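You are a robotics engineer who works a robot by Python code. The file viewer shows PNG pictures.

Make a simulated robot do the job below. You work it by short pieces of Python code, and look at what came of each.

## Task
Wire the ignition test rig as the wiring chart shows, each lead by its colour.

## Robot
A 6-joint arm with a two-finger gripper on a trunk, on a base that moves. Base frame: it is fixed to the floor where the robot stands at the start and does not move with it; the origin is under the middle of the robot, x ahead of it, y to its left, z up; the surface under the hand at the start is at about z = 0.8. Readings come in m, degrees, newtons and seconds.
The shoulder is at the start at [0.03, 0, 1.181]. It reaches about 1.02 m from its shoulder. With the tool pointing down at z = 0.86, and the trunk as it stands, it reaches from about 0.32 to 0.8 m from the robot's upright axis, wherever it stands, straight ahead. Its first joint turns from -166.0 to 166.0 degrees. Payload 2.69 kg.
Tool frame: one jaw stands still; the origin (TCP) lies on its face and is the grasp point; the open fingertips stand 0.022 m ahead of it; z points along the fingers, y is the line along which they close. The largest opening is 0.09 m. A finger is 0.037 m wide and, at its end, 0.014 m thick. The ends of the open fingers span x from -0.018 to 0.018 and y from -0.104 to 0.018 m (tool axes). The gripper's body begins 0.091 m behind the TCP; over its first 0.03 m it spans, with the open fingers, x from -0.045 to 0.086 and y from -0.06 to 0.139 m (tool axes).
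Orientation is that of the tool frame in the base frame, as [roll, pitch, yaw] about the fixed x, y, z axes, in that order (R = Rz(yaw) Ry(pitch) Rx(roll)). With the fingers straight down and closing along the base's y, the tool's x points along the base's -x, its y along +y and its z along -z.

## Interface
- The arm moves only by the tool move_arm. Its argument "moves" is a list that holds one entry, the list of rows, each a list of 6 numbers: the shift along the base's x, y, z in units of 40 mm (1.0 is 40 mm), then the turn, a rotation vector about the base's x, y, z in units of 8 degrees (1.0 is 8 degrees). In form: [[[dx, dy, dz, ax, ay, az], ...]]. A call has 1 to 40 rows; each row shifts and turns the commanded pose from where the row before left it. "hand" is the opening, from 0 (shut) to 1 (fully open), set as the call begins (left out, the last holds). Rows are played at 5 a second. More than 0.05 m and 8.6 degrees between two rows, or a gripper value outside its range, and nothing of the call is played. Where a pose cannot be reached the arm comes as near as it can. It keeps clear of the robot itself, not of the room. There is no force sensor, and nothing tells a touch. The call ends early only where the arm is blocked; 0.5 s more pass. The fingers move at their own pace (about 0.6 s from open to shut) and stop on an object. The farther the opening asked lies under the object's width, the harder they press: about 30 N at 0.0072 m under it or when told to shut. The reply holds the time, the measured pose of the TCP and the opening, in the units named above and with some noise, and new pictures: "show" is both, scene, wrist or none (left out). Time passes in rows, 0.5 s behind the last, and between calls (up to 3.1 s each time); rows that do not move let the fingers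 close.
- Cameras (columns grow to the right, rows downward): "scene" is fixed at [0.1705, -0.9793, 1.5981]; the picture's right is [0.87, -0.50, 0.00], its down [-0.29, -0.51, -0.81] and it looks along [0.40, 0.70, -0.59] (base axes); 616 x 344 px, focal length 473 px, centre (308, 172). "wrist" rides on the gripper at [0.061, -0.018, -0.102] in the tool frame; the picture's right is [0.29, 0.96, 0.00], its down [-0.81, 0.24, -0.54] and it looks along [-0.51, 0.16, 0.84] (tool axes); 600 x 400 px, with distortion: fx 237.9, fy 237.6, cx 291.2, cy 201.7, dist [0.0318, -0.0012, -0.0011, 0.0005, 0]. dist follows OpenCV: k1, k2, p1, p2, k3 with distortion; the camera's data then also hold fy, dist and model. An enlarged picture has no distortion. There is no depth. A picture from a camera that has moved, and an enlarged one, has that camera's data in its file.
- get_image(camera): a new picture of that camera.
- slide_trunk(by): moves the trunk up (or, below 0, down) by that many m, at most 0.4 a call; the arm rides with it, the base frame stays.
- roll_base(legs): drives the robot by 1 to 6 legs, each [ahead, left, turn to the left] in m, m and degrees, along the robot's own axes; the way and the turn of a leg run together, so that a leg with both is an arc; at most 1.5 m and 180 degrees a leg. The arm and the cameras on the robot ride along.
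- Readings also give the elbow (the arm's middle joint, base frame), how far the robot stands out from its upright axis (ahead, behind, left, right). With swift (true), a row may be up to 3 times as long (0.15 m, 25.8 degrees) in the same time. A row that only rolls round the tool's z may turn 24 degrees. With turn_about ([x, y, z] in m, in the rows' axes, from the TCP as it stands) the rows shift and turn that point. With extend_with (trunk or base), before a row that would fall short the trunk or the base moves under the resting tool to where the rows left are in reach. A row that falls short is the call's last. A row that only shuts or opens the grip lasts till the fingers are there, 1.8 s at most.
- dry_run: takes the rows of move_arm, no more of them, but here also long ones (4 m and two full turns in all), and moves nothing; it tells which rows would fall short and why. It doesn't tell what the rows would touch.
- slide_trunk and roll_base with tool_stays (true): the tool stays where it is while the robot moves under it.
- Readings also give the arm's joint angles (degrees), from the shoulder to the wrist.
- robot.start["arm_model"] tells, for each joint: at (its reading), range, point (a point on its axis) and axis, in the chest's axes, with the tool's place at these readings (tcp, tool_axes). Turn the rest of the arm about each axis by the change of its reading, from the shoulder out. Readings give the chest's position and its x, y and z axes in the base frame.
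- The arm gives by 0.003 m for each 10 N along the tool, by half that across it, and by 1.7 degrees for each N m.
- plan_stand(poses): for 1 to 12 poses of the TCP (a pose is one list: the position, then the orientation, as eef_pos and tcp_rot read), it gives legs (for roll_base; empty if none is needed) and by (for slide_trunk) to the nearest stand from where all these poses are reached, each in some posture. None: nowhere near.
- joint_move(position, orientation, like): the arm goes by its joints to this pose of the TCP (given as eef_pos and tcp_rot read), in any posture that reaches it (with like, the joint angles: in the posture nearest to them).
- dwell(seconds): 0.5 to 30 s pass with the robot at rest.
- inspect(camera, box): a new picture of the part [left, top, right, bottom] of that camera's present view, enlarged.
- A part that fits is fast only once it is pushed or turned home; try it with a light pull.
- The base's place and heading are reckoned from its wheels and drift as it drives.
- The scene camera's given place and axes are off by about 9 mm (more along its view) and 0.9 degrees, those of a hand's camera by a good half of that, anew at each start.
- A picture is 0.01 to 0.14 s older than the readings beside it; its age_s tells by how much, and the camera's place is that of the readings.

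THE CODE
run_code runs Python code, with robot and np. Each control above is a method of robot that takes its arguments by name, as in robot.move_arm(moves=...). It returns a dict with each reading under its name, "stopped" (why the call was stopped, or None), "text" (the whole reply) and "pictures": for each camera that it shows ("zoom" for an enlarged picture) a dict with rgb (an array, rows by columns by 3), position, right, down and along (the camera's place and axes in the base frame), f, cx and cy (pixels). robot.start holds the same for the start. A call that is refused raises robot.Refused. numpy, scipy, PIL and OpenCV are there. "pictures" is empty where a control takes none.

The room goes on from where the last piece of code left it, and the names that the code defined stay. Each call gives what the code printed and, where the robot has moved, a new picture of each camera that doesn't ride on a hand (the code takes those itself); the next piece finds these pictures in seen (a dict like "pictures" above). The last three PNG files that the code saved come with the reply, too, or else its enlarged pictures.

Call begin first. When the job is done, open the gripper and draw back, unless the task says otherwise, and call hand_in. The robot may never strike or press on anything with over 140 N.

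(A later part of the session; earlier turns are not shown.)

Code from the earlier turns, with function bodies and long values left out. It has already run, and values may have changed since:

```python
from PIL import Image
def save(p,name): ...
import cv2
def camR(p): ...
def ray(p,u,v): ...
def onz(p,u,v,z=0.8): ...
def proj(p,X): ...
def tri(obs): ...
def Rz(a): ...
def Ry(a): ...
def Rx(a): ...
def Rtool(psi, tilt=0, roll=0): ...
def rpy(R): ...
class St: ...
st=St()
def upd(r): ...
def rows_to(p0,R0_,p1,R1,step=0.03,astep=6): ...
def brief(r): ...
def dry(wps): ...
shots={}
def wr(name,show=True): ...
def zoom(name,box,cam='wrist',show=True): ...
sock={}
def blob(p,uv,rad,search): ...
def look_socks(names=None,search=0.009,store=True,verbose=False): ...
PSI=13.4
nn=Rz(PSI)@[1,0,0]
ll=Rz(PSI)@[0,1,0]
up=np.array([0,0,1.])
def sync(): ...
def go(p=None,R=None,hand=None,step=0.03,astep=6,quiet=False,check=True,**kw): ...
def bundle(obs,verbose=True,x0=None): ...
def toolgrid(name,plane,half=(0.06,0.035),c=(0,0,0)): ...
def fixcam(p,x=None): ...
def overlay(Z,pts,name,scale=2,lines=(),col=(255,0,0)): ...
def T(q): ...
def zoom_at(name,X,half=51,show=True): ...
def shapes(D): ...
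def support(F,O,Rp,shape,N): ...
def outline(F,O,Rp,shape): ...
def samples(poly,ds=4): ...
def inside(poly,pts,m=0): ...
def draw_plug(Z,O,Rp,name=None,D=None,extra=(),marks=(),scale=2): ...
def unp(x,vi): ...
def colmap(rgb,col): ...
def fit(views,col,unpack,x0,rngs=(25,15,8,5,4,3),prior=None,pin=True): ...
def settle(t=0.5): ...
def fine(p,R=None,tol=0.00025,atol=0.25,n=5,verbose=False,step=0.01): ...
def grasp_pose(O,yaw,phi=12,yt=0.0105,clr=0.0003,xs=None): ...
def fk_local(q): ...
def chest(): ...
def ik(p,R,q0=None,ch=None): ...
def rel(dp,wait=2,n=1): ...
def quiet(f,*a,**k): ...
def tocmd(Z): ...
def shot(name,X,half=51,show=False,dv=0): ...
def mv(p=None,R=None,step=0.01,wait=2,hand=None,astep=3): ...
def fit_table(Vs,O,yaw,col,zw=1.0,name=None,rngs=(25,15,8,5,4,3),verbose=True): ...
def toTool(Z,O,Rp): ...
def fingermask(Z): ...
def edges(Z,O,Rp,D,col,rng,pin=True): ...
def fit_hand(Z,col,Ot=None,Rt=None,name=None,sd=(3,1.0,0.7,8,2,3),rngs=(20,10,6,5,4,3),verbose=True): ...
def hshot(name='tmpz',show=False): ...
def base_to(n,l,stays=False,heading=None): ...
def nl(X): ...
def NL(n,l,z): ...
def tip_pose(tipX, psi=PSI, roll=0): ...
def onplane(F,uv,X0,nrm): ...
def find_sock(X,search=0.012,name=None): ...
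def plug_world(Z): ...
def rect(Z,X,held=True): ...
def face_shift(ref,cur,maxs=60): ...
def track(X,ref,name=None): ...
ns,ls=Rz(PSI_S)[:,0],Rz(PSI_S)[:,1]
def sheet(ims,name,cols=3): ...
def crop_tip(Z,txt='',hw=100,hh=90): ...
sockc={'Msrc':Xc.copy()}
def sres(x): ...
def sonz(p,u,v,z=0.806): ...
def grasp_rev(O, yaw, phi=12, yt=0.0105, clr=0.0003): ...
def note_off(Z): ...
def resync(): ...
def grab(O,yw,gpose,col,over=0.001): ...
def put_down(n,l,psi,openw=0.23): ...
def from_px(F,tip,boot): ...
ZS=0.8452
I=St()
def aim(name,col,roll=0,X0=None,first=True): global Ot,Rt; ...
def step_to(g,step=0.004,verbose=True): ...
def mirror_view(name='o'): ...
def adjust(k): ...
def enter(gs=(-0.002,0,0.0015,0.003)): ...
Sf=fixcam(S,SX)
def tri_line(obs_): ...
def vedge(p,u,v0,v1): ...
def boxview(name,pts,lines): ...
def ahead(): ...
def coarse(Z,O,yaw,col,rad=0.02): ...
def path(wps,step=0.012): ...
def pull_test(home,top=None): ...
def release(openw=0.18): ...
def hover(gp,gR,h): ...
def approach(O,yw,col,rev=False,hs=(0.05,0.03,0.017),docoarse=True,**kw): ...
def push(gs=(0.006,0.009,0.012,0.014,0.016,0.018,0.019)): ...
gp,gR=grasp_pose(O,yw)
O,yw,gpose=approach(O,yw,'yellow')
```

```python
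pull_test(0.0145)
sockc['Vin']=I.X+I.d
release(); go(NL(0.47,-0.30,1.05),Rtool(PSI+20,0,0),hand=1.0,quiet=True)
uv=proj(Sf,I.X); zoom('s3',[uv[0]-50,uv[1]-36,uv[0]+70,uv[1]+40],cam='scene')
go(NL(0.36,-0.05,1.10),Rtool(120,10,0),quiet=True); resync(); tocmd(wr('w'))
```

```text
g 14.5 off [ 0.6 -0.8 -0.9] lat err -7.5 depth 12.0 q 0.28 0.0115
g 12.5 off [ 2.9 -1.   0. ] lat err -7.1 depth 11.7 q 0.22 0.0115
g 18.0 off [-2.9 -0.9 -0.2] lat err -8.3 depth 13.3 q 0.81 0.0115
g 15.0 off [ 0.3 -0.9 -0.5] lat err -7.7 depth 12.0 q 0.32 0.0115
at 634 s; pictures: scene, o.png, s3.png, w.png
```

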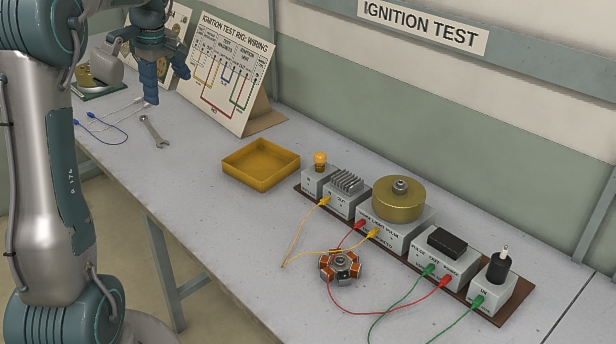

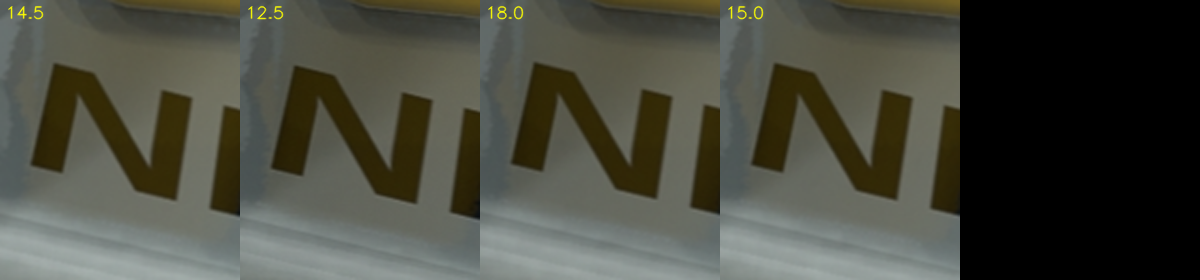

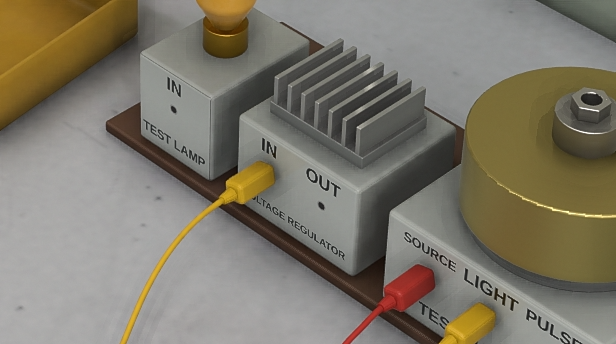

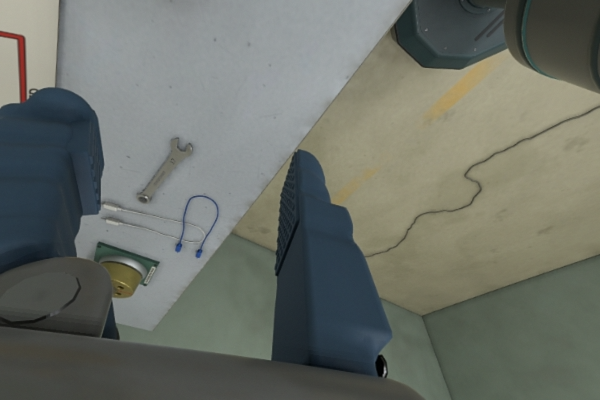

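```python
W=fixcam(shots['w'])
print('cord',[nl(onz(W,*uv,0.0))[:2] for uv in((598,108),(520,142),(466,175),(420,214),(370,256))])
Ob,ywb=from_px(W,(177,254),(182,239)); print(nl(Ob),ywb)
Ob2,ywb2=from_px(W,(197,261),(202,246)); print(nl(Ob2),ywb2)
go(NL(0.45,-0.30,1.05),Rtool(60,0,0),quiet=True)
base_to(-0.08,0.15)
go(NL(0.40,0.44,0.97),Rtool(100,0,0),quiet=True); resync(); tocmd(wr('w')); print(st.r['joint angles'])
```

```text
cord [array([-0.9859, -0.4897]), array([-0.8926, -0.2242]), array([-0.8729,  0.0425]), array([-0.9341,  0.3961]), array([-1.0211,  0.9412])]
len 77.3
[0.3751 0.5286 0.806 ] 109.40183264719981
len 80.1
[0.3175 0.5288 0.806 ] 112.30463785040837
None [-0.105, 0.1231, 13.5] [0.3417 0.3689 1.0491] [-179.9, 0.0, -119.6] [-15.8, 11.3, 0.0, 102.0, -0.1, 66.4, -31.0]
[-33.2, 22.0, 0.0, 99.5, -0.1, 58.3, -53.1]
at 643 s; pictures: scene, w.png
```

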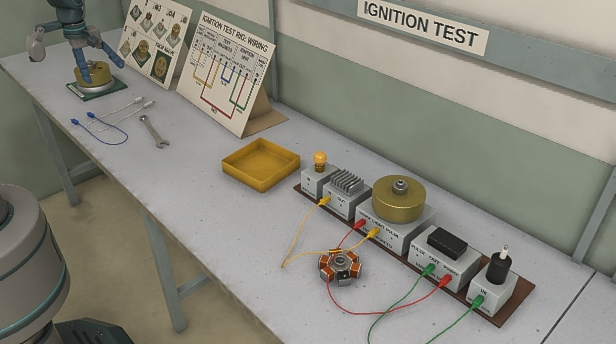

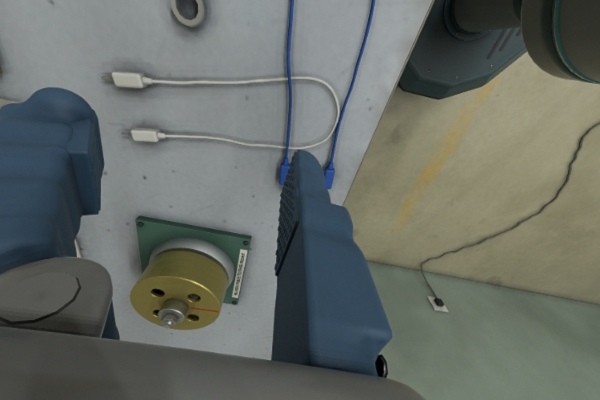

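```python
go(NL(0.345,0.44,0.95),Rtool(100,0,0),quiet=True); resync(); W=tocmd(wr('w'))
zoom_at('q1',NL(0.36,0.45,0.803),75)
```

```text
at 645 s; pictures: scene, w.png, q1.png
```

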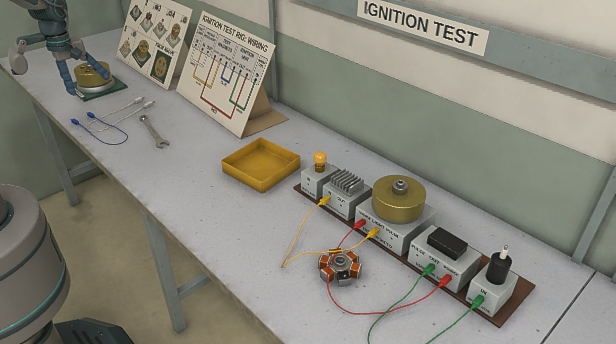

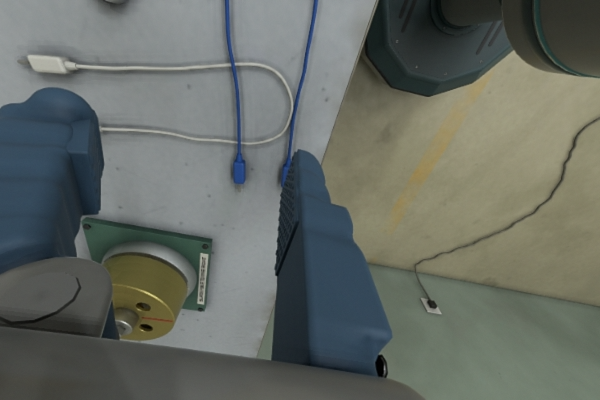

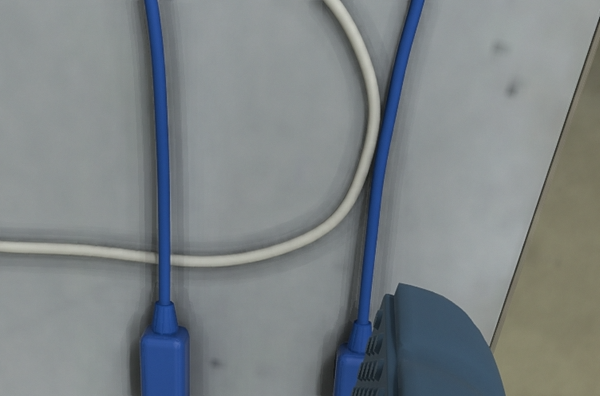

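```python
Zq=tocmd(shots['q1']); F=fixcam(Zq)
b=onz(F,364,323,0.806); c2=onz(F,372,250,0.803); dv=b-c2; yw=float(np.degrees(np.arctan2(dv[1],dv[0]))); O=b+Rz(yw)@[0.036,0,0]; print(nl(O),yw)
gp,gR=grasp_pose(O,yw); print(ik(gp,gR)); go(hover(gp,gR,0.07),gR,hand=0.23,quiet=True)
O,yw,gpose=approach(O,yw,'blue'); wr('w')
```

```text
[0.3314 0.5155 0.806 ] 109.86885308676896
(array([-39.,  37.,   0., 103.,   8.,  51., -63.]), np.float64(0.0))
coarse 0.98 0 [-0.2  1.   0. ]
fit shift [-0.49  0.18  0.03  3.05 -0.    0.    0.04] sdz 0.33 med 0.88 n 80 [0.2022 0.5794 0.8061]
fit shift [ 0.34 -0.02 -0.02 -0.55  0.   -0.   -0.03] sdz 0.32 med 0.74 n 80 [0.2025 0.5795 0.8058]
fit shift [ 1.11 -0.65  0.05  0.01  0.   -0.    0.07] sdz 0.32 med 0.78 n 93 [0.2037 0.5788 0.8061]
fit shift [-0.02  0.42  0.09 -0.13 -0.    0.    0.14] sdz 0.32 med 0.66 n 96 [0.2036 0.5793 0.8061]
off [-0.2  0.2  0.2]
at 649 s; pictures: scene, o.png, w.png
```

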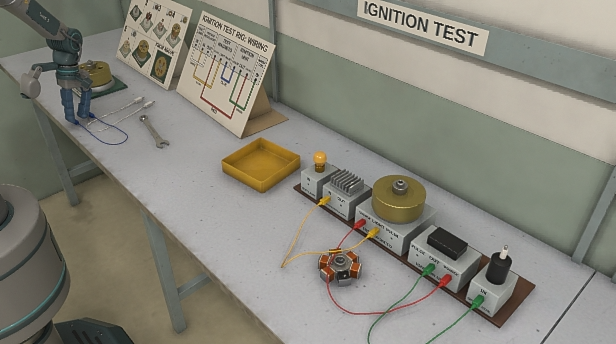

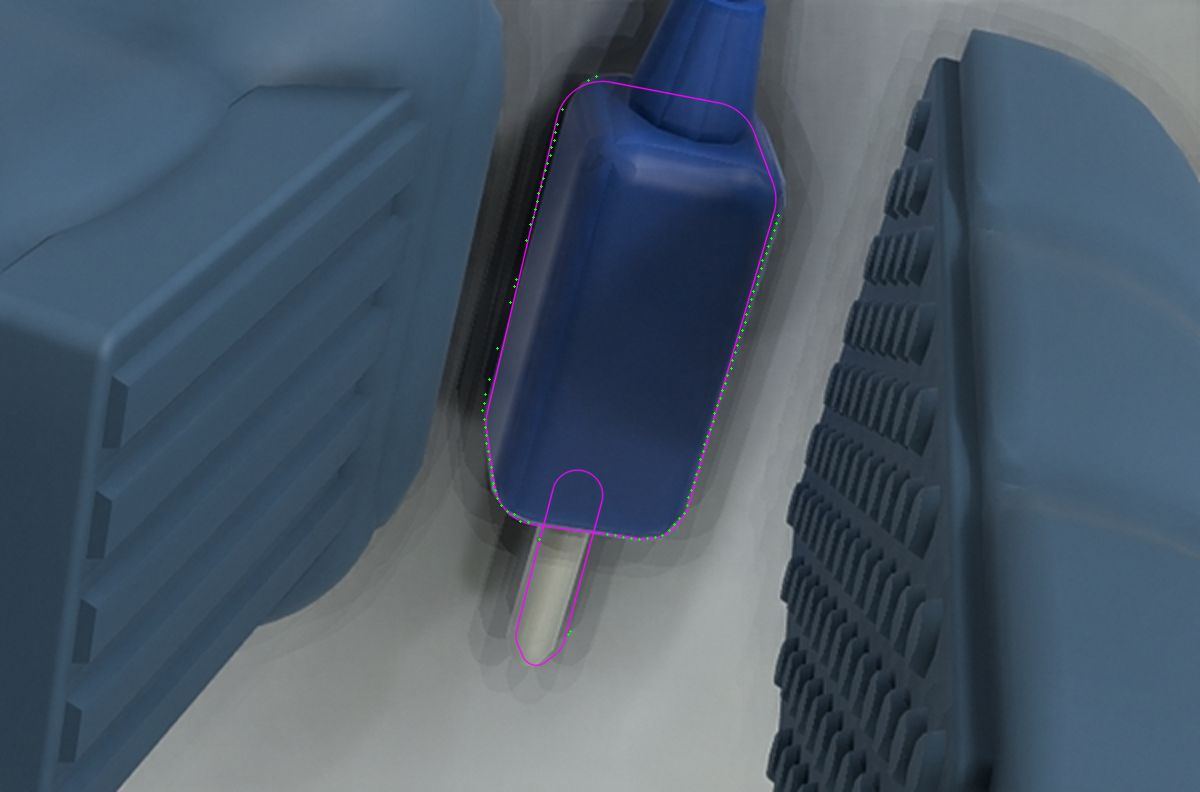

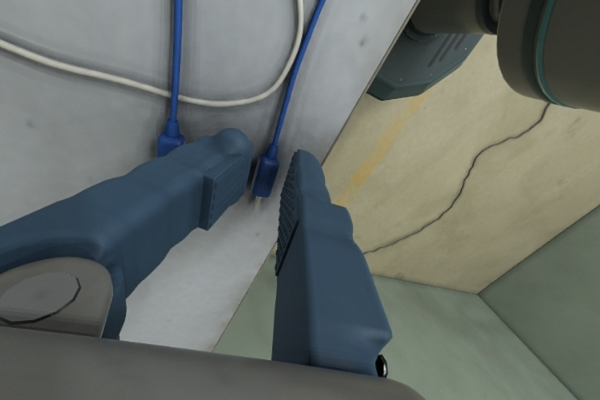

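```python
grab(O,yw,gpose,'blue'); assert 0.010<st.w<0.0135
_cm2=colmap
def colmap(rgb,col):
    if col=='blue2':
        g=np.asarray(rgb).astype(float); return np.clip((g[...,2]-g[...,1])/(g.sum(2)+20)*3,0.26,0.46)*3.5
    return _cm2(rgb,col)
Ot,Rt=fit_hand(hshot(),'blue2',np.array([-0.0247,-0.0079,0.0132]),name='o2',sd=(3,0.3,0.4,3,1,1))
go(NL(0.36,0.50,0.90),Rtool(105,0,0),step=0.015,quiet=True)
go(NL(0.385,0.52,1.0),step=0.015,quiet=True)
for by in(0.15,0.08,0.06,0.07):
    r=upd(robot.slide_trunk(by=by)); sync(); print(nl(st.p),st.w)
settle(2); zoom('s4',[0,0,240,170],cam='scene'); tocmd(wr('w'))
```

```text
fit shift [ 0.23 -0.19 -0.02 -0.34  0.   -0.   -0.03] sdz 0.3 med 0.52 n 91 [0.2038 0.5791 0.806 ]
down err [ 0.4 -0.4 -0.3] apparent shift [-0.3 -0.1 -0. ] tool [-24.2  -9.   13. ]
grip 0.0116 0.0116
in hand O [-24.47  -7.96  13.07] tip [-38.36  -8.01  12.77] rot [ 0.1 -1.2 -0.5] sd [0.27 0.06 0.36 1.19 0.57 0.24] med 0.25 151
[0.3858 0.5203 1.1503] 0.0116
[0.3858 0.5194 1.2293] 0.0116
[0.384  0.5204 1.29  ] 0.0116
[0.3854 0.5201 1.3602] 0.0116
at 668 s; pictures: scene, o2.png, s4.png, w.png
```

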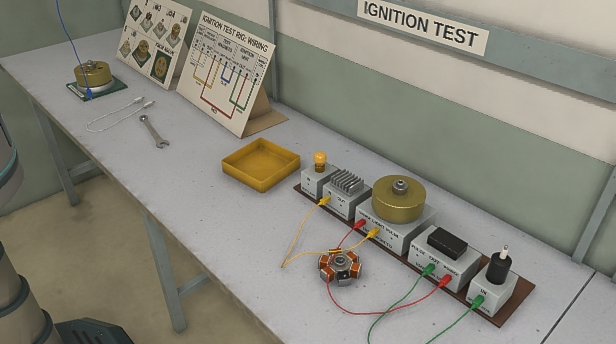

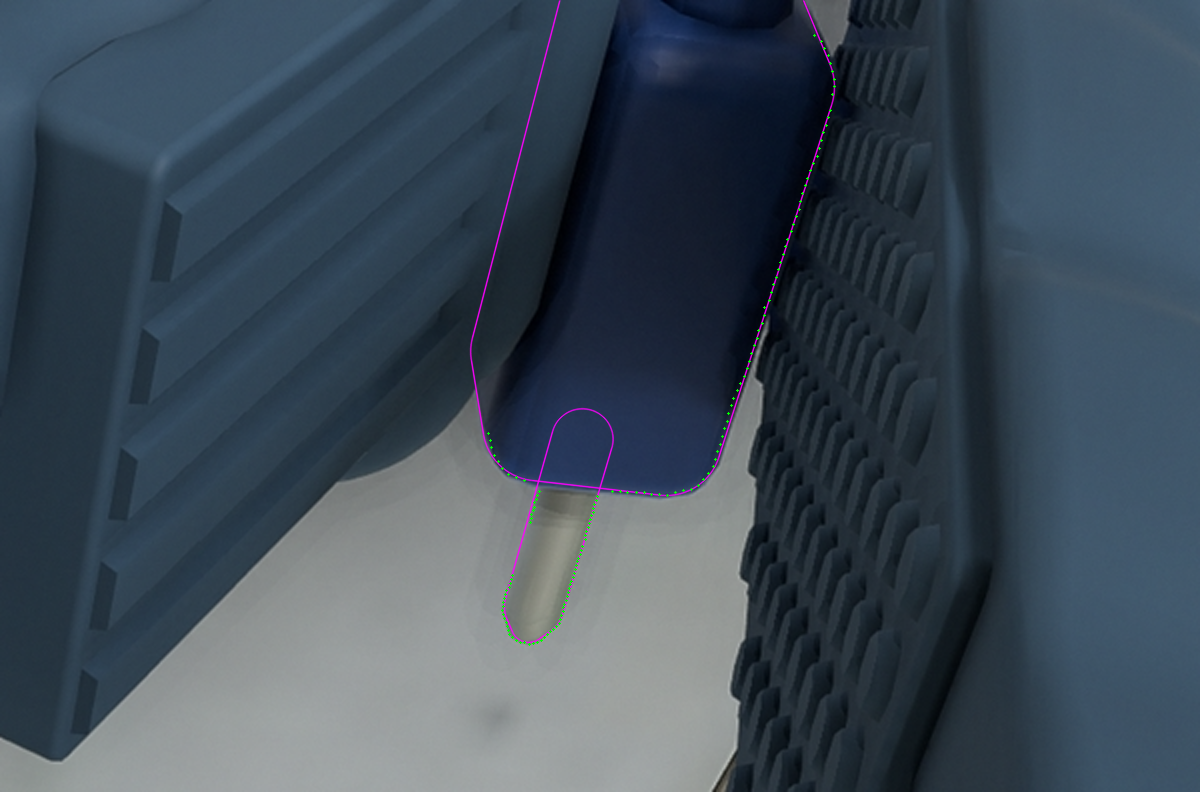

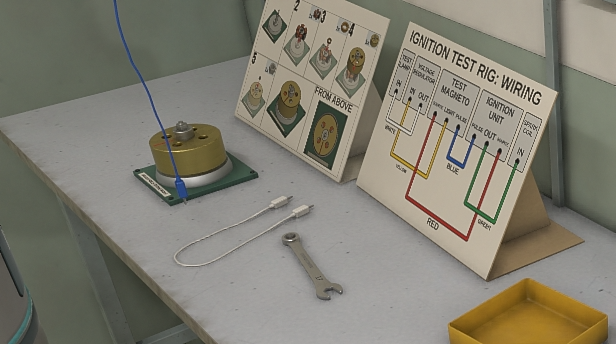

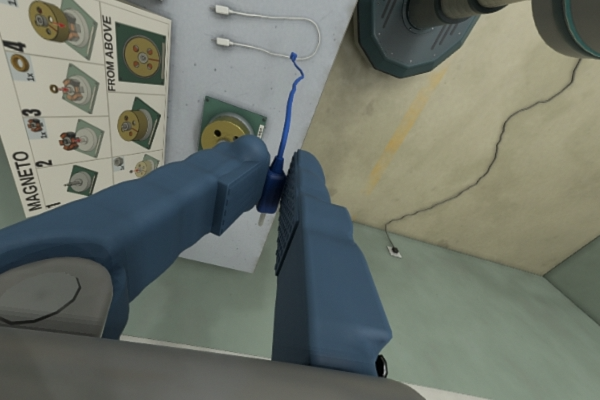

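```python
r=upd(robot.slide_trunk(by=0.05)); sync()
go(NL(0.46,0.30,1.41),Rtool(60,0,0),step=0.012,astep=4,quiet=True)
go(NL(0.49,0.12,1.41),Rtool(PSI,0,0),step=0.012,astep=4,quiet=True)
base_to(-0.06,-0.52); settle(3); print(nl(st.p),st.w,st.r['chest position'])
go(NL(0.50,-0.62,1.40),Rtool(PSI,0,0),step=0.012,quiet=True); resync(); W=tocmd(wr('w'))
def topview(W,n0=0.26,n1=0.66,l0=-0.95,l1=-0.15,z=0.803,res=0.0008,name='o'):
    F=fixcam(W); N_,L_=np.meshgrid(np.arange(n1,n0,-res),np.arange(l1,l0,-res),indexing='ij')
    P=N_[...,None]*nn+L_[...,None]*ll+z*up; c=(P-F['position'])@camR(F); x,y=c[...,0]/c[...,2],c[...,1]/c[...,2]
    if F.get('dist') is not None:
        k1,k2,p1,p2,_=F['dist']; r2=x*x+y*y; s=1+k1*r2+k2*r2*r2; x,y=x*s+2*p1*x*y+p2*(r2+2*x*x),y*s+p1*(r2+2*y*y)+2*p2*x*y
    a=cv2.remap(np.array(W['rgb']),(x*F['f']+F['cx']).astype(np.float32),(y*F.get('fy',F['f'])+F['cy']).astype(np.float32),cv2.INTER_CUBIC)
    for n_ in np.arange(0.3,n1,0.1):
        for l_ in np.arange(np.ceil(l0*10)/10,l1,0.1):
            q=(int((l1-l_)/res),int((n1-n_)/res)); cv2.drawMarker(a,q,(0,0,0),cv2.MARKER_CROSS,6,1); cv2.putText(a,'%.1f,%.1f'%(n_,l_),(q[0]+3,q[1]-3),cv2.FONT_HERSHEY_SIMPLEX,0.33,(0,0,0),1,cv2.LINE_AA)
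    Image.fromarray(a).save(name+'.png')
topview(tocmd(zoom('tmpz',[180,0,480,200],show=False)))
```

```text
None [0.0599, -0.5167, 12.9] [ 0.6146 -0.4213  1.4089] [180.0, 0.0, -167.2] [3.2, 20.6, 0.0, 97.1, 0.0, 62.2, -3.1]
[ 0.5005 -0.5507  1.4094] 0.0116 [0.0636, -0.5171, 1.4218]
at 689 s; pictures: scene, w.png, o.png
```

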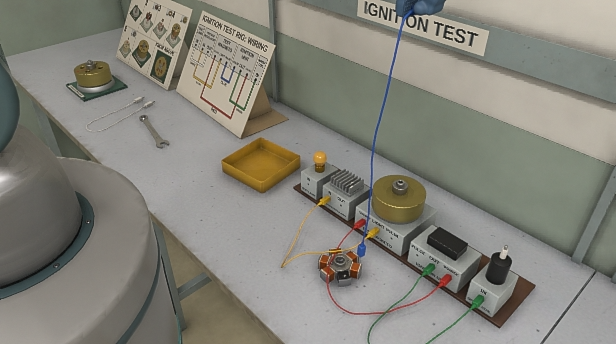

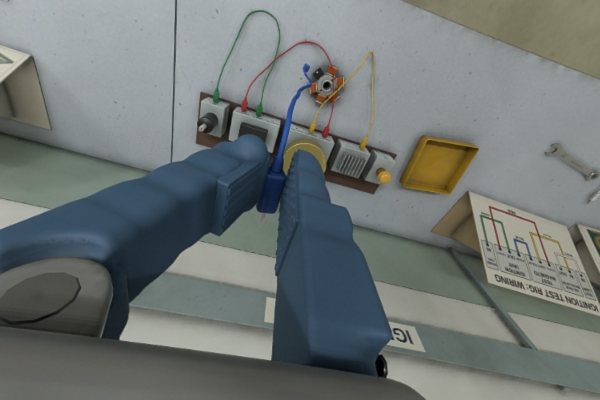

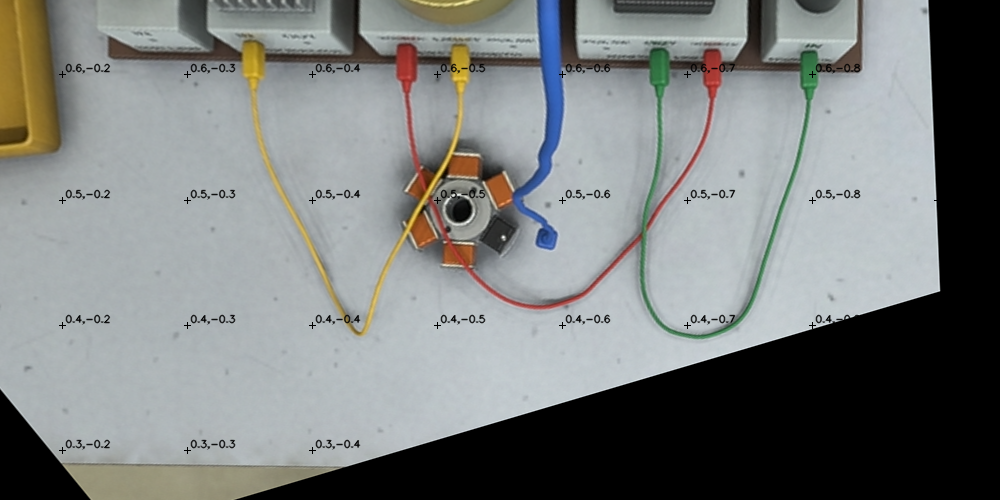

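```python
r=upd(robot.slide_trunk(by=-0.16,tool_stays=True)); sync()
go(NL(0.49,-0.86,1.37),Rtool(PSI,0,0),step=0.01,quiet=True); go(NL(0.49,-0.86,1.315),step=0.01,quiet=True); settle(5)
path([(0.49,-0.86,1.288),(0.46,-0.82,1.245),(0.43,-0.76,1.175),(0.43,-0.68,1.10)])
wr('w1')
path([(0.46,-0.60,1.02),(0.50,-0.57,0.94)])
r=upd(robot.slide_trunk(by=-0.25,tool_stays=True)); sync(); print(st.w,st.r['joint angles'])
resync(); tocmd(wr('w'))
Ot,Rt=fit_hand(hshot(),'blue2',np.array([-0.0247,-0.0079,0.0132]),name='o2',sd=(3,0.3,0.4,3,1,1))
```

```text
0.0116 [5.1, 24.2, 0.0, 101.4, -0.5, 54.2, -5.3]
in hand O [-24.52  -7.78  13.18] tip [-38.42  -7.83  12.91] rot [-0.1 -1.1 -0.4] sd [0.28 0.05 0.36 1.18 0.56 0.27] med 0.39 148
at 726 s; pictures: scene, w1.png, w.png, o2.png
```

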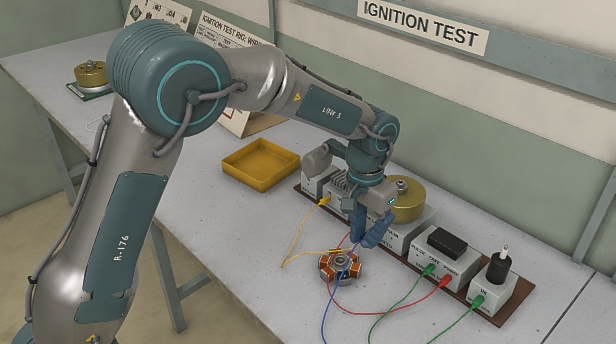

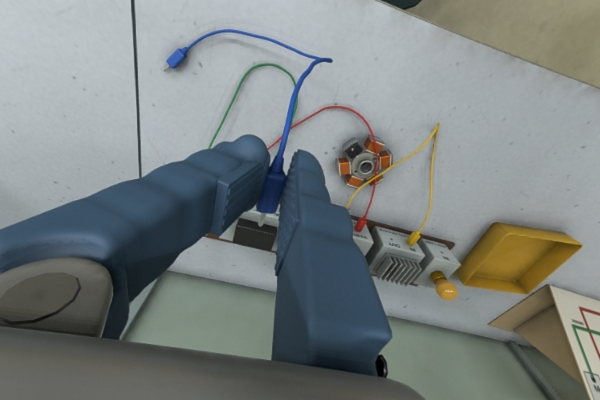

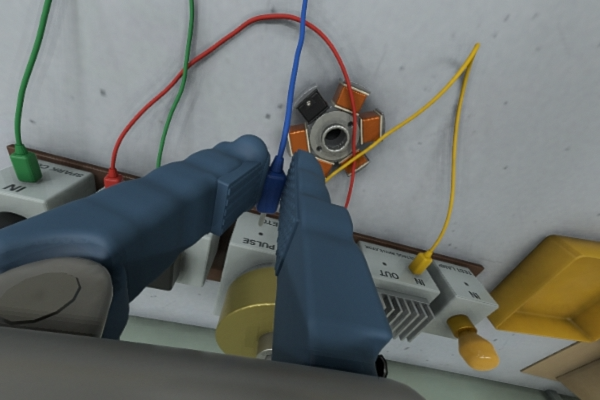

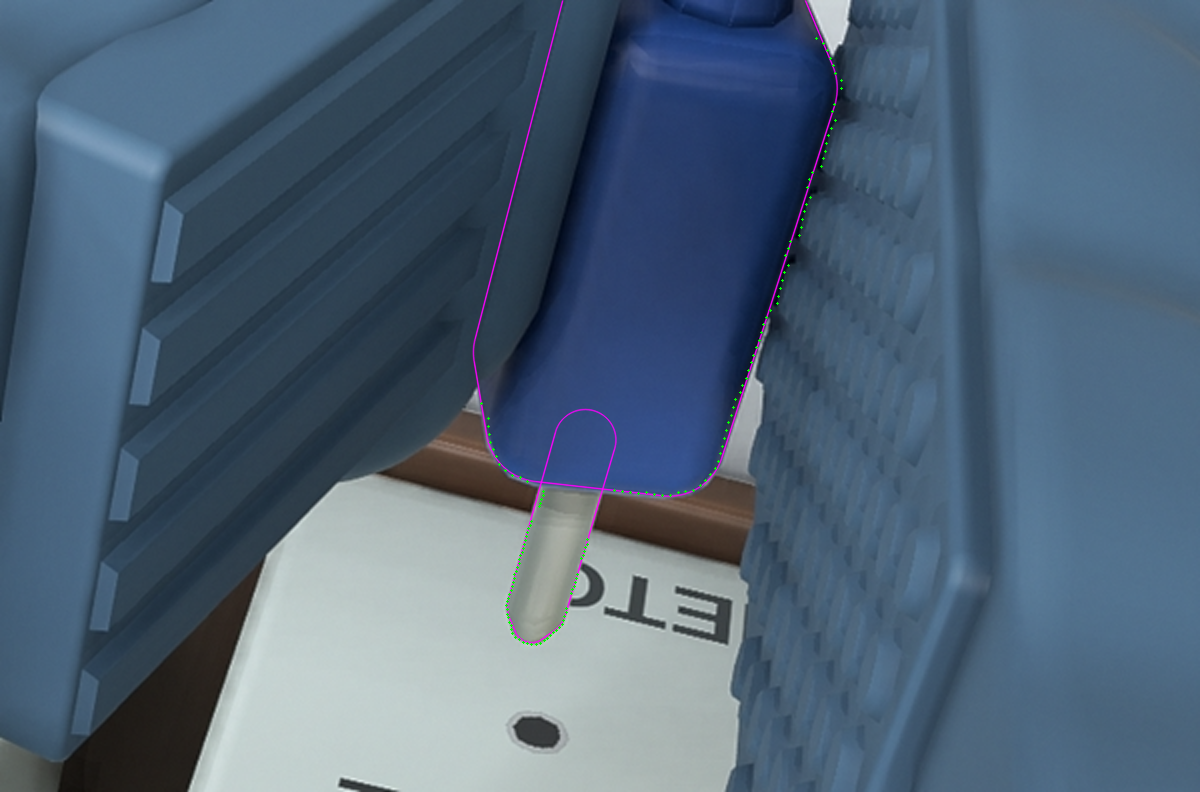

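```python
X0=onz(fixcam(shots['tmpz']),268.5,366,ZS); print(nl(X0),nl(X0-sock['Mpulse']))
ODO=X0-sock['Mpulse']; ODO[2]=0
aim('Mpulse','blue',roll=4)
uv=proj(Sf,sock['Mpulse']); zoom('s3',[uv[0]-60,uv[1]-26,uv[0]+44,uv[1]+32],cam='scene')
```

```text
[ 0.6137 -0.57    0.8452] [ 0.0101 -0.0017 -0.0003]
Mpulse [ 0.6127 -0.5699  0.8467] [ 0.  -0.3 -1.5]
Mpulse [ 0.6128 -0.5705  0.8461] [ 0.4  0.2 -0.9]
Mpulse [ 0.6132 -0.5703  0.8463] [ 0.6  0.2 -1.1]
g -8.0 off [ 0.6  0.  -1.4] lat err -0.4 depth -8.3 q 0.97 0.0116
g -5.0 off [ 0.7 -0.8 -1.7] lat err 0.3 depth -4.6 q 0.99 0.0116
g -4.5 off [ 0.2 -1.  -1.3] lat err 0.1 depth -4.8 q 0.98 0.0116
at 733 s; pictures: scene, o1.png, o.png, s3.png
```

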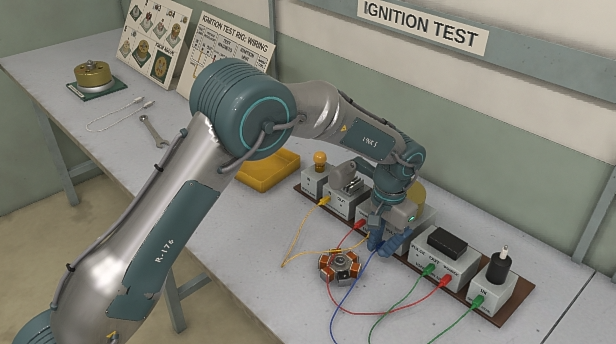

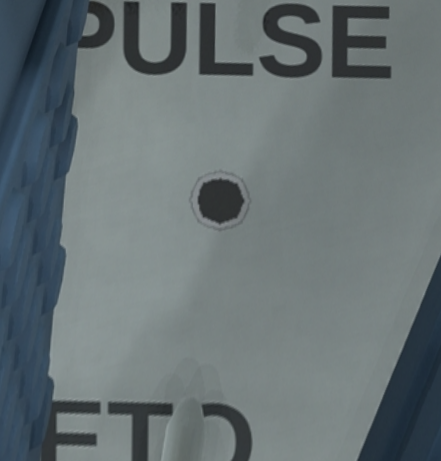

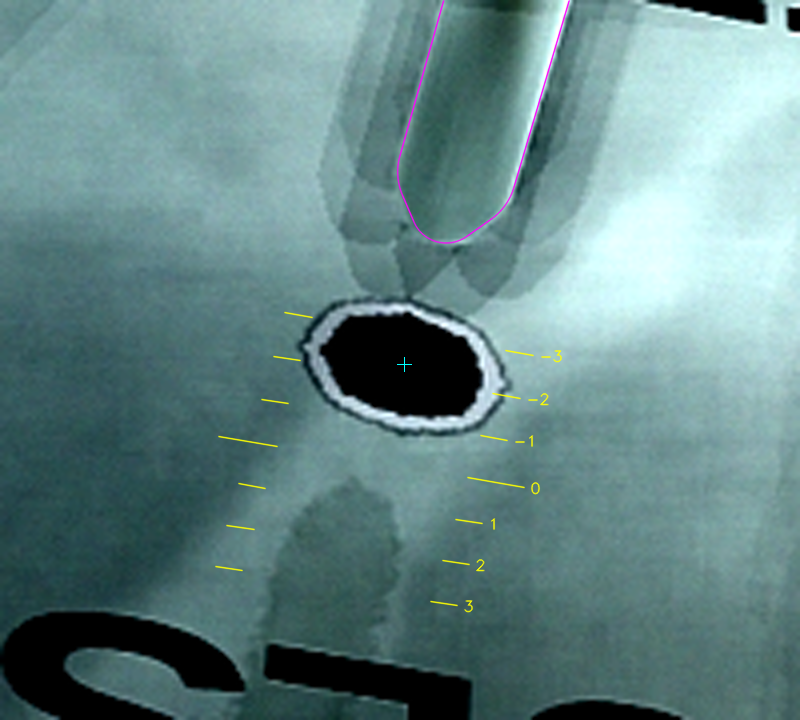

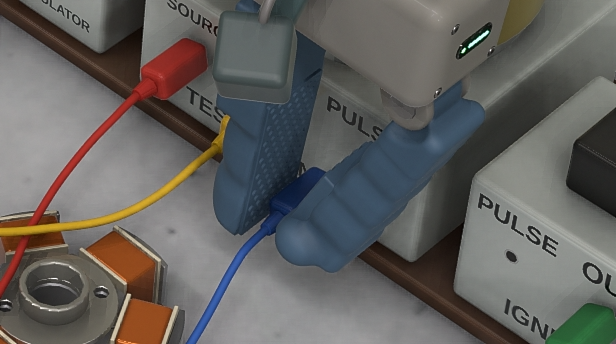

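```python
enter(); Image.open('o.png').save('o1.png')
assert I.depth>0.0015
push()
```

```text
g -2.0 off [ 0.3 -0.6 -1.6] lat err 0.3 depth -2.8 q 0.98 0.0116
g 0.0 off [ 1.3 -1.  -2. ] lat err -0.3 depth -0.4 q 0.97 0.0116
g 1.5 off [ 1.1 -1.1 -2.1] lat err 0.0 depth 1.2 q 0.96 0.0116
g 3.0 off [-0.2 -1.2 -2. ] lat err 0.0 depth 1.6 q 0.94 0.0116
g 6.0 off [-0.7 -0.7 -2. ] lat err -0.2 depth 4.5 q 0.89 0.0116
g 9.0 off [-0.2  0.4 -1. ] lat err -0.2 depth 7.6 q 0.88 0.0116
g 12.0 off [-1.7 -1.1 -0.3] lat err -0.2 depth 9.6 q 0.92 0.0116
g 14.0 off [-2.6 -0.6 -1.2] lat err -0.4 depth 10.7 q 0.93 0.0116
g 16.0 off [-1.3 -0.8 -0.8] lat err -0.2 depth 13.5 q 0.92 0.0116
g 18.0 off [-3.4 -0.6 -1. ] lat err -0.4 depth 14.8 q 0.88 0.0116
g 19.0 off [-4.4 -0.6 -1. ] lat err -0.5 depth 15.0 q 0.85 0.0116
at 741 s; pictures: scene, o1.png, o.png
```

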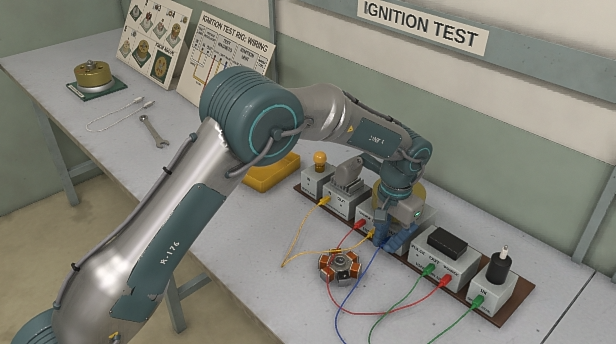

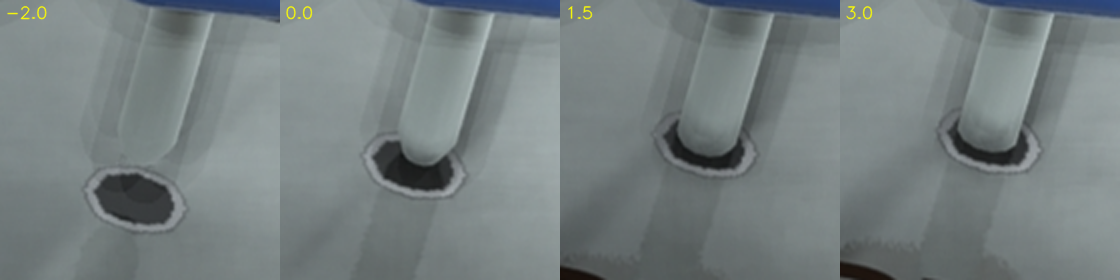

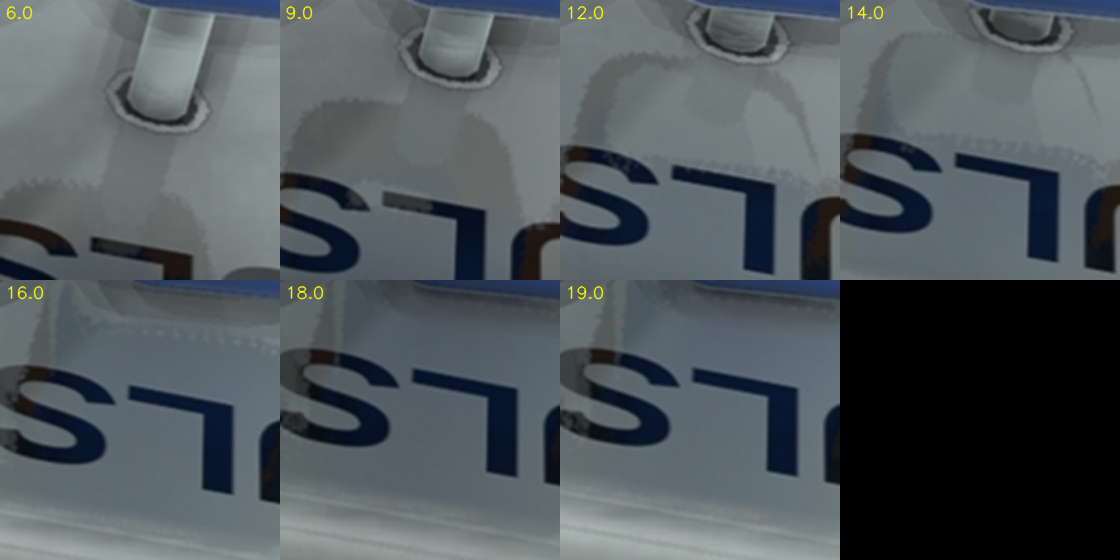

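```python
pull_test(0.0148)
sockc['Mpulse']=I.X+I.d
release(); go(NL(0.47,-0.68,0.96),Rtool(PSI-10,0,0),hand=0.23,quiet=True); go(NL(0.42,-0.82,0.94),Rtool(PSI-30,0,0),quiet=True); resync(); tocmd(wr('w'))
```

```text
g 14.8 off [ 0.4 -1.  -1.8] lat err -0.1 depth 14.1 q 0.93 0.0116
g 12.8 off [ 1.9 -1.2 -1.5] lat err 0.2 depth 13.8 q 0.93 0.0116
g 18.3 off [-3.7 -0.6 -0.9] lat err -0.4 depth 14.8 q 0.87 0.0116
g 15.3 off [-0.8 -0.8 -0.7] lat err -0.1 depth 14.2 q 0.92 0.0116
at 755 s; pictures: scene, o.png, w.png
```

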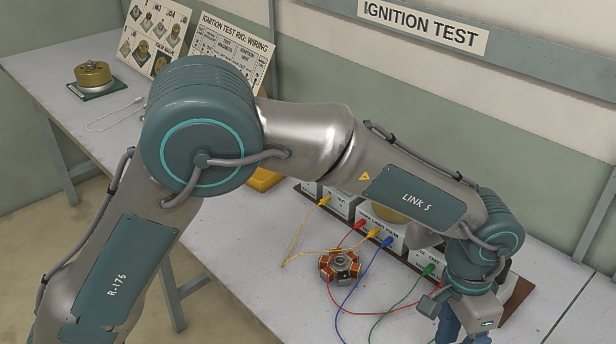

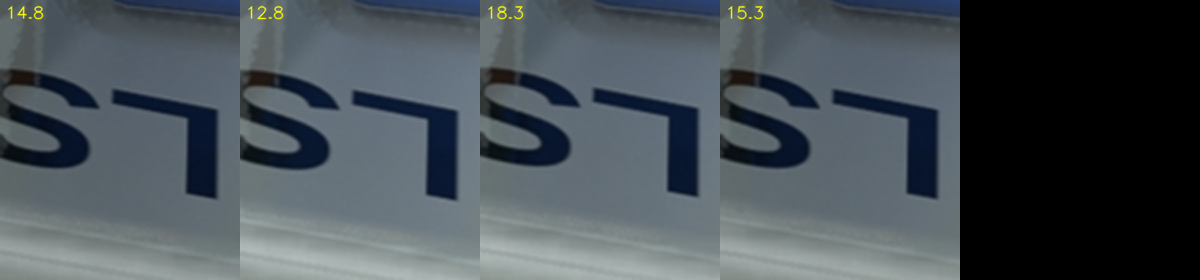

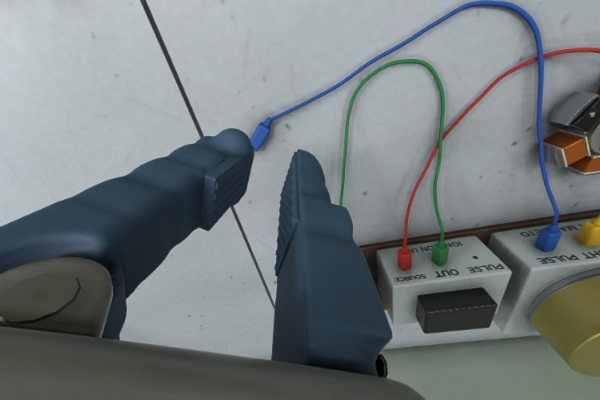

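```python
F=fixcam(shots['w']); a_,b_=onz(F,254,150,0.806),onz(F,269,119,0.806); dv=a_-b_; yw=float(np.degrees(np.arctan2(dv[1],dv[0]))); O=b_+Rz(yw)@[0.036,0,0]; print(nl(O),yw,np.linalg.norm(dv))
gp,gR=grasp_pose(O,yw); print(ik(gp,gR)); go(hover(gp,gR,0.07),gR,quiet=True)
O,yw,gpose=approach(O,yw,'blue')
```

```text
[ 0.4379 -0.8602  0.806 ] -28.718354218239483 0.03616502020344633
(array([ 40.,  38.,   0., 101.,  18.,  42., -12.]), np.float64(0.0))
coarse 0.99 24 [ -2.1 -19.8   0. ]
fit shift [-1.42  5.3   0.   12.08 -0.    0.01  0.  ] sdz 0.33 med 0.74 n 13 [ 0.6219 -0.7499  0.806 ]
fit shift [-2.09  0.47 -0.    0.59 -0.    0.   -0.  ] sdz 0.33 med 0.2 n 8 [ 0.6202 -0.7492  0.8053]
fit shift [-1.03  8.36  0.   -1.07 -0.    0.01  0.  ] sdz 0.33 med 0.82 n 27 [ 0.6192 -0.7407  0.8052]
fit shift [2.73 3.68 0.   0.02 0.   0.01 0.01] sdz 0.33 med 0.32 n 20 [ 0.622 -0.737  0.805]
off [-0.3  1.1  1. ]
at 763 s; pictures: scene, o.png
```

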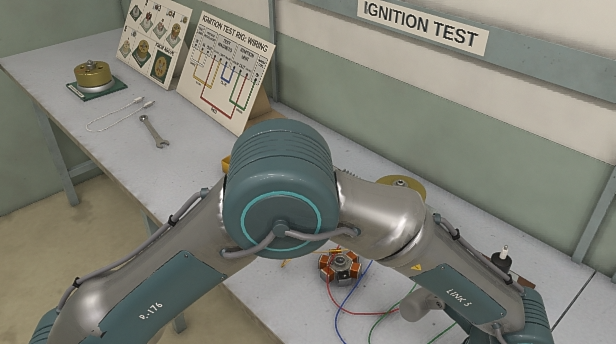

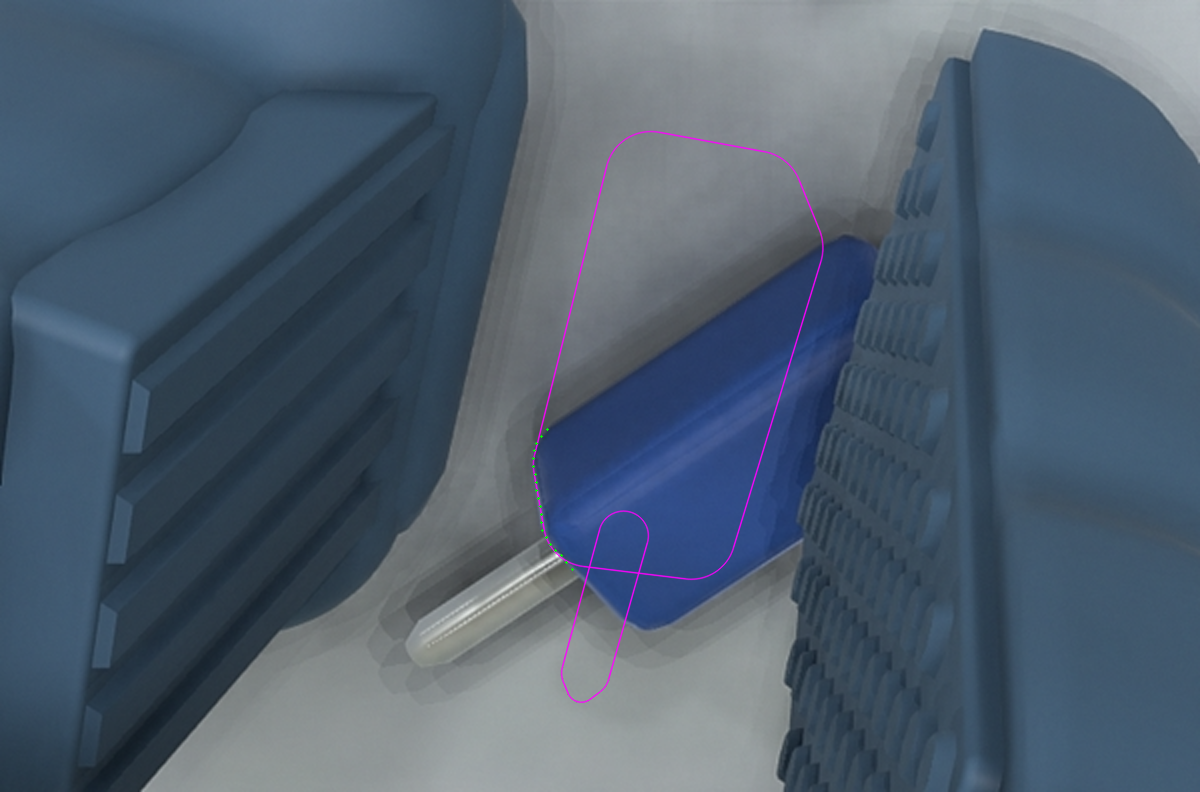

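```python
F=fixcam(shots['tmpz']); a_,b_=onz(F,208,326,0.806),onz(F,283,282,0.806); dv=a_-b_; yw=float(np.degrees(np.arctan2(dv[1],dv[0]))); O=a_-Rz(yw)@[0.014,0,0]; print(nl(O),yw)
mv(st.cp+[0,0,0.03])
gp,gR=grasp_pose(O,yw); go(hover(gp,gR,0.05),gR,quiet=True)
O,yw,gpose=approach(O,yw,'blue',hs=(0.03,0.017),docoarse=False)
```

```text
[ 0.4348 -0.8632  0.806 ] -37.86395126520737
fit shift [-0.36 -0.32  0.11  4.04 -0.   -0.    0.17] sdz 0.32 med 0.21 n 100 [ 0.6226 -0.7392  0.8063]
fit shift [-0.57 -0.02  0.19  0.31 -0.   -0.    0.27] sdz 0.31 med 0.38 n 123 [ 0.6225 -0.7394  0.806 ]
fit shift [-0.54  0.32  0.18 -0.38 -0.    0.    0.27] sdz 0.3 med 0.28 n 125 [ 0.6224 -0.7391  0.8058]
off [-0.1 -0.   0.6]
at 768 s; pictures: scene, o.png
```

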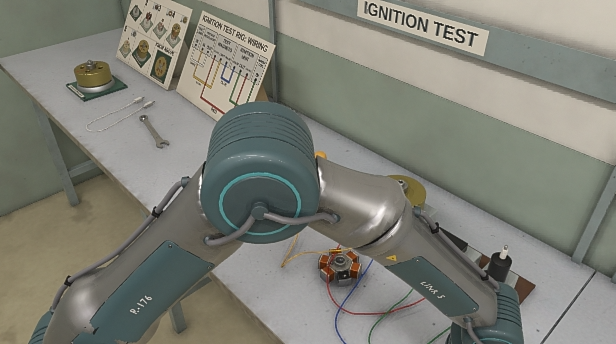

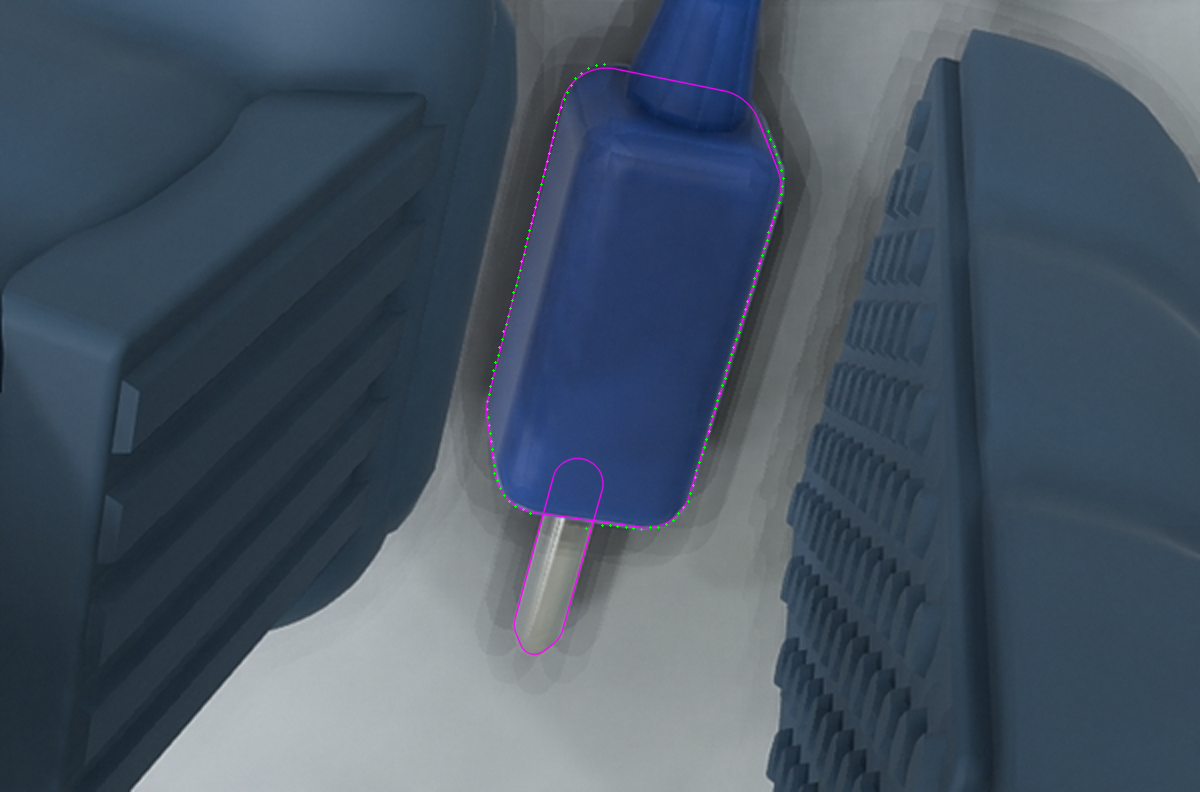

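```python
grab(O,yw,gpose,'blue'); assert 0.010<st.w<0.0135
Ot,Rt=fit_hand(hshot(),'blue2',np.array([-0.0247,-0.0079,0.0132]),name='o2',sd=(3,0.3,0.4,3,1,1))
go(NL(0.45,-0.82,0.93),Rtool(-25,0,4),step=0.015,quiet=True)
go(NL(0.49,-0.72,1.0),Rtool(0,0,0),step=0.015,quiet=True)
go(NL(0.52,-0.64,0.97),Rtool(PSI,0,-5),step=0.015,quiet=True)
aim('Ipulse','blue',roll=-15)
```

```text
fit shift [-0.51  0.41  0.05  0.54 -0.    0.    0.08] sdz 0.29 med 0.64 n 138 [ 0.6219 -0.7387  0.8059]
down err [0.4 0.2 1.9] apparent shift [-0.6  0.1  0.1] tool [-23.9  -8.9  12.7]
grip 0.0113 0.0113
in hand O [-24.33  -8.05  13.15] tip [-38.23  -8.04  12.86] rot [-1.3 -1.2 -0.2] sd [0.27 0.06 0.36 1.38 0.55 0.25] med 0.38 141
Ipulse [ 0.613  -0.6408  0.8466] [-0.4  0.7 -1.4]
Ipulse [ 0.6135 -0.6411  0.8467] [-0.6  0.5 -1.5]
Ipulse [ 0.6135 -0.6413  0.8463] [-0.6  0.4 -1.1]
g -8.0 off [-0.1  0.4 -1.7] lat err 0.1 depth -7.8 q 0.99 0.0113
g -5.0 off [ 0.5  0.5 -0.6] lat err 0.3 depth -4.9 q 0.99 0.0113
g -4.5 off [ 0.   0.2 -0.6] lat err 0.0 depth -4.8 q 0.99 0.0113
at 788 s; pictures: scene, o2.png, o1.png, o.png
```

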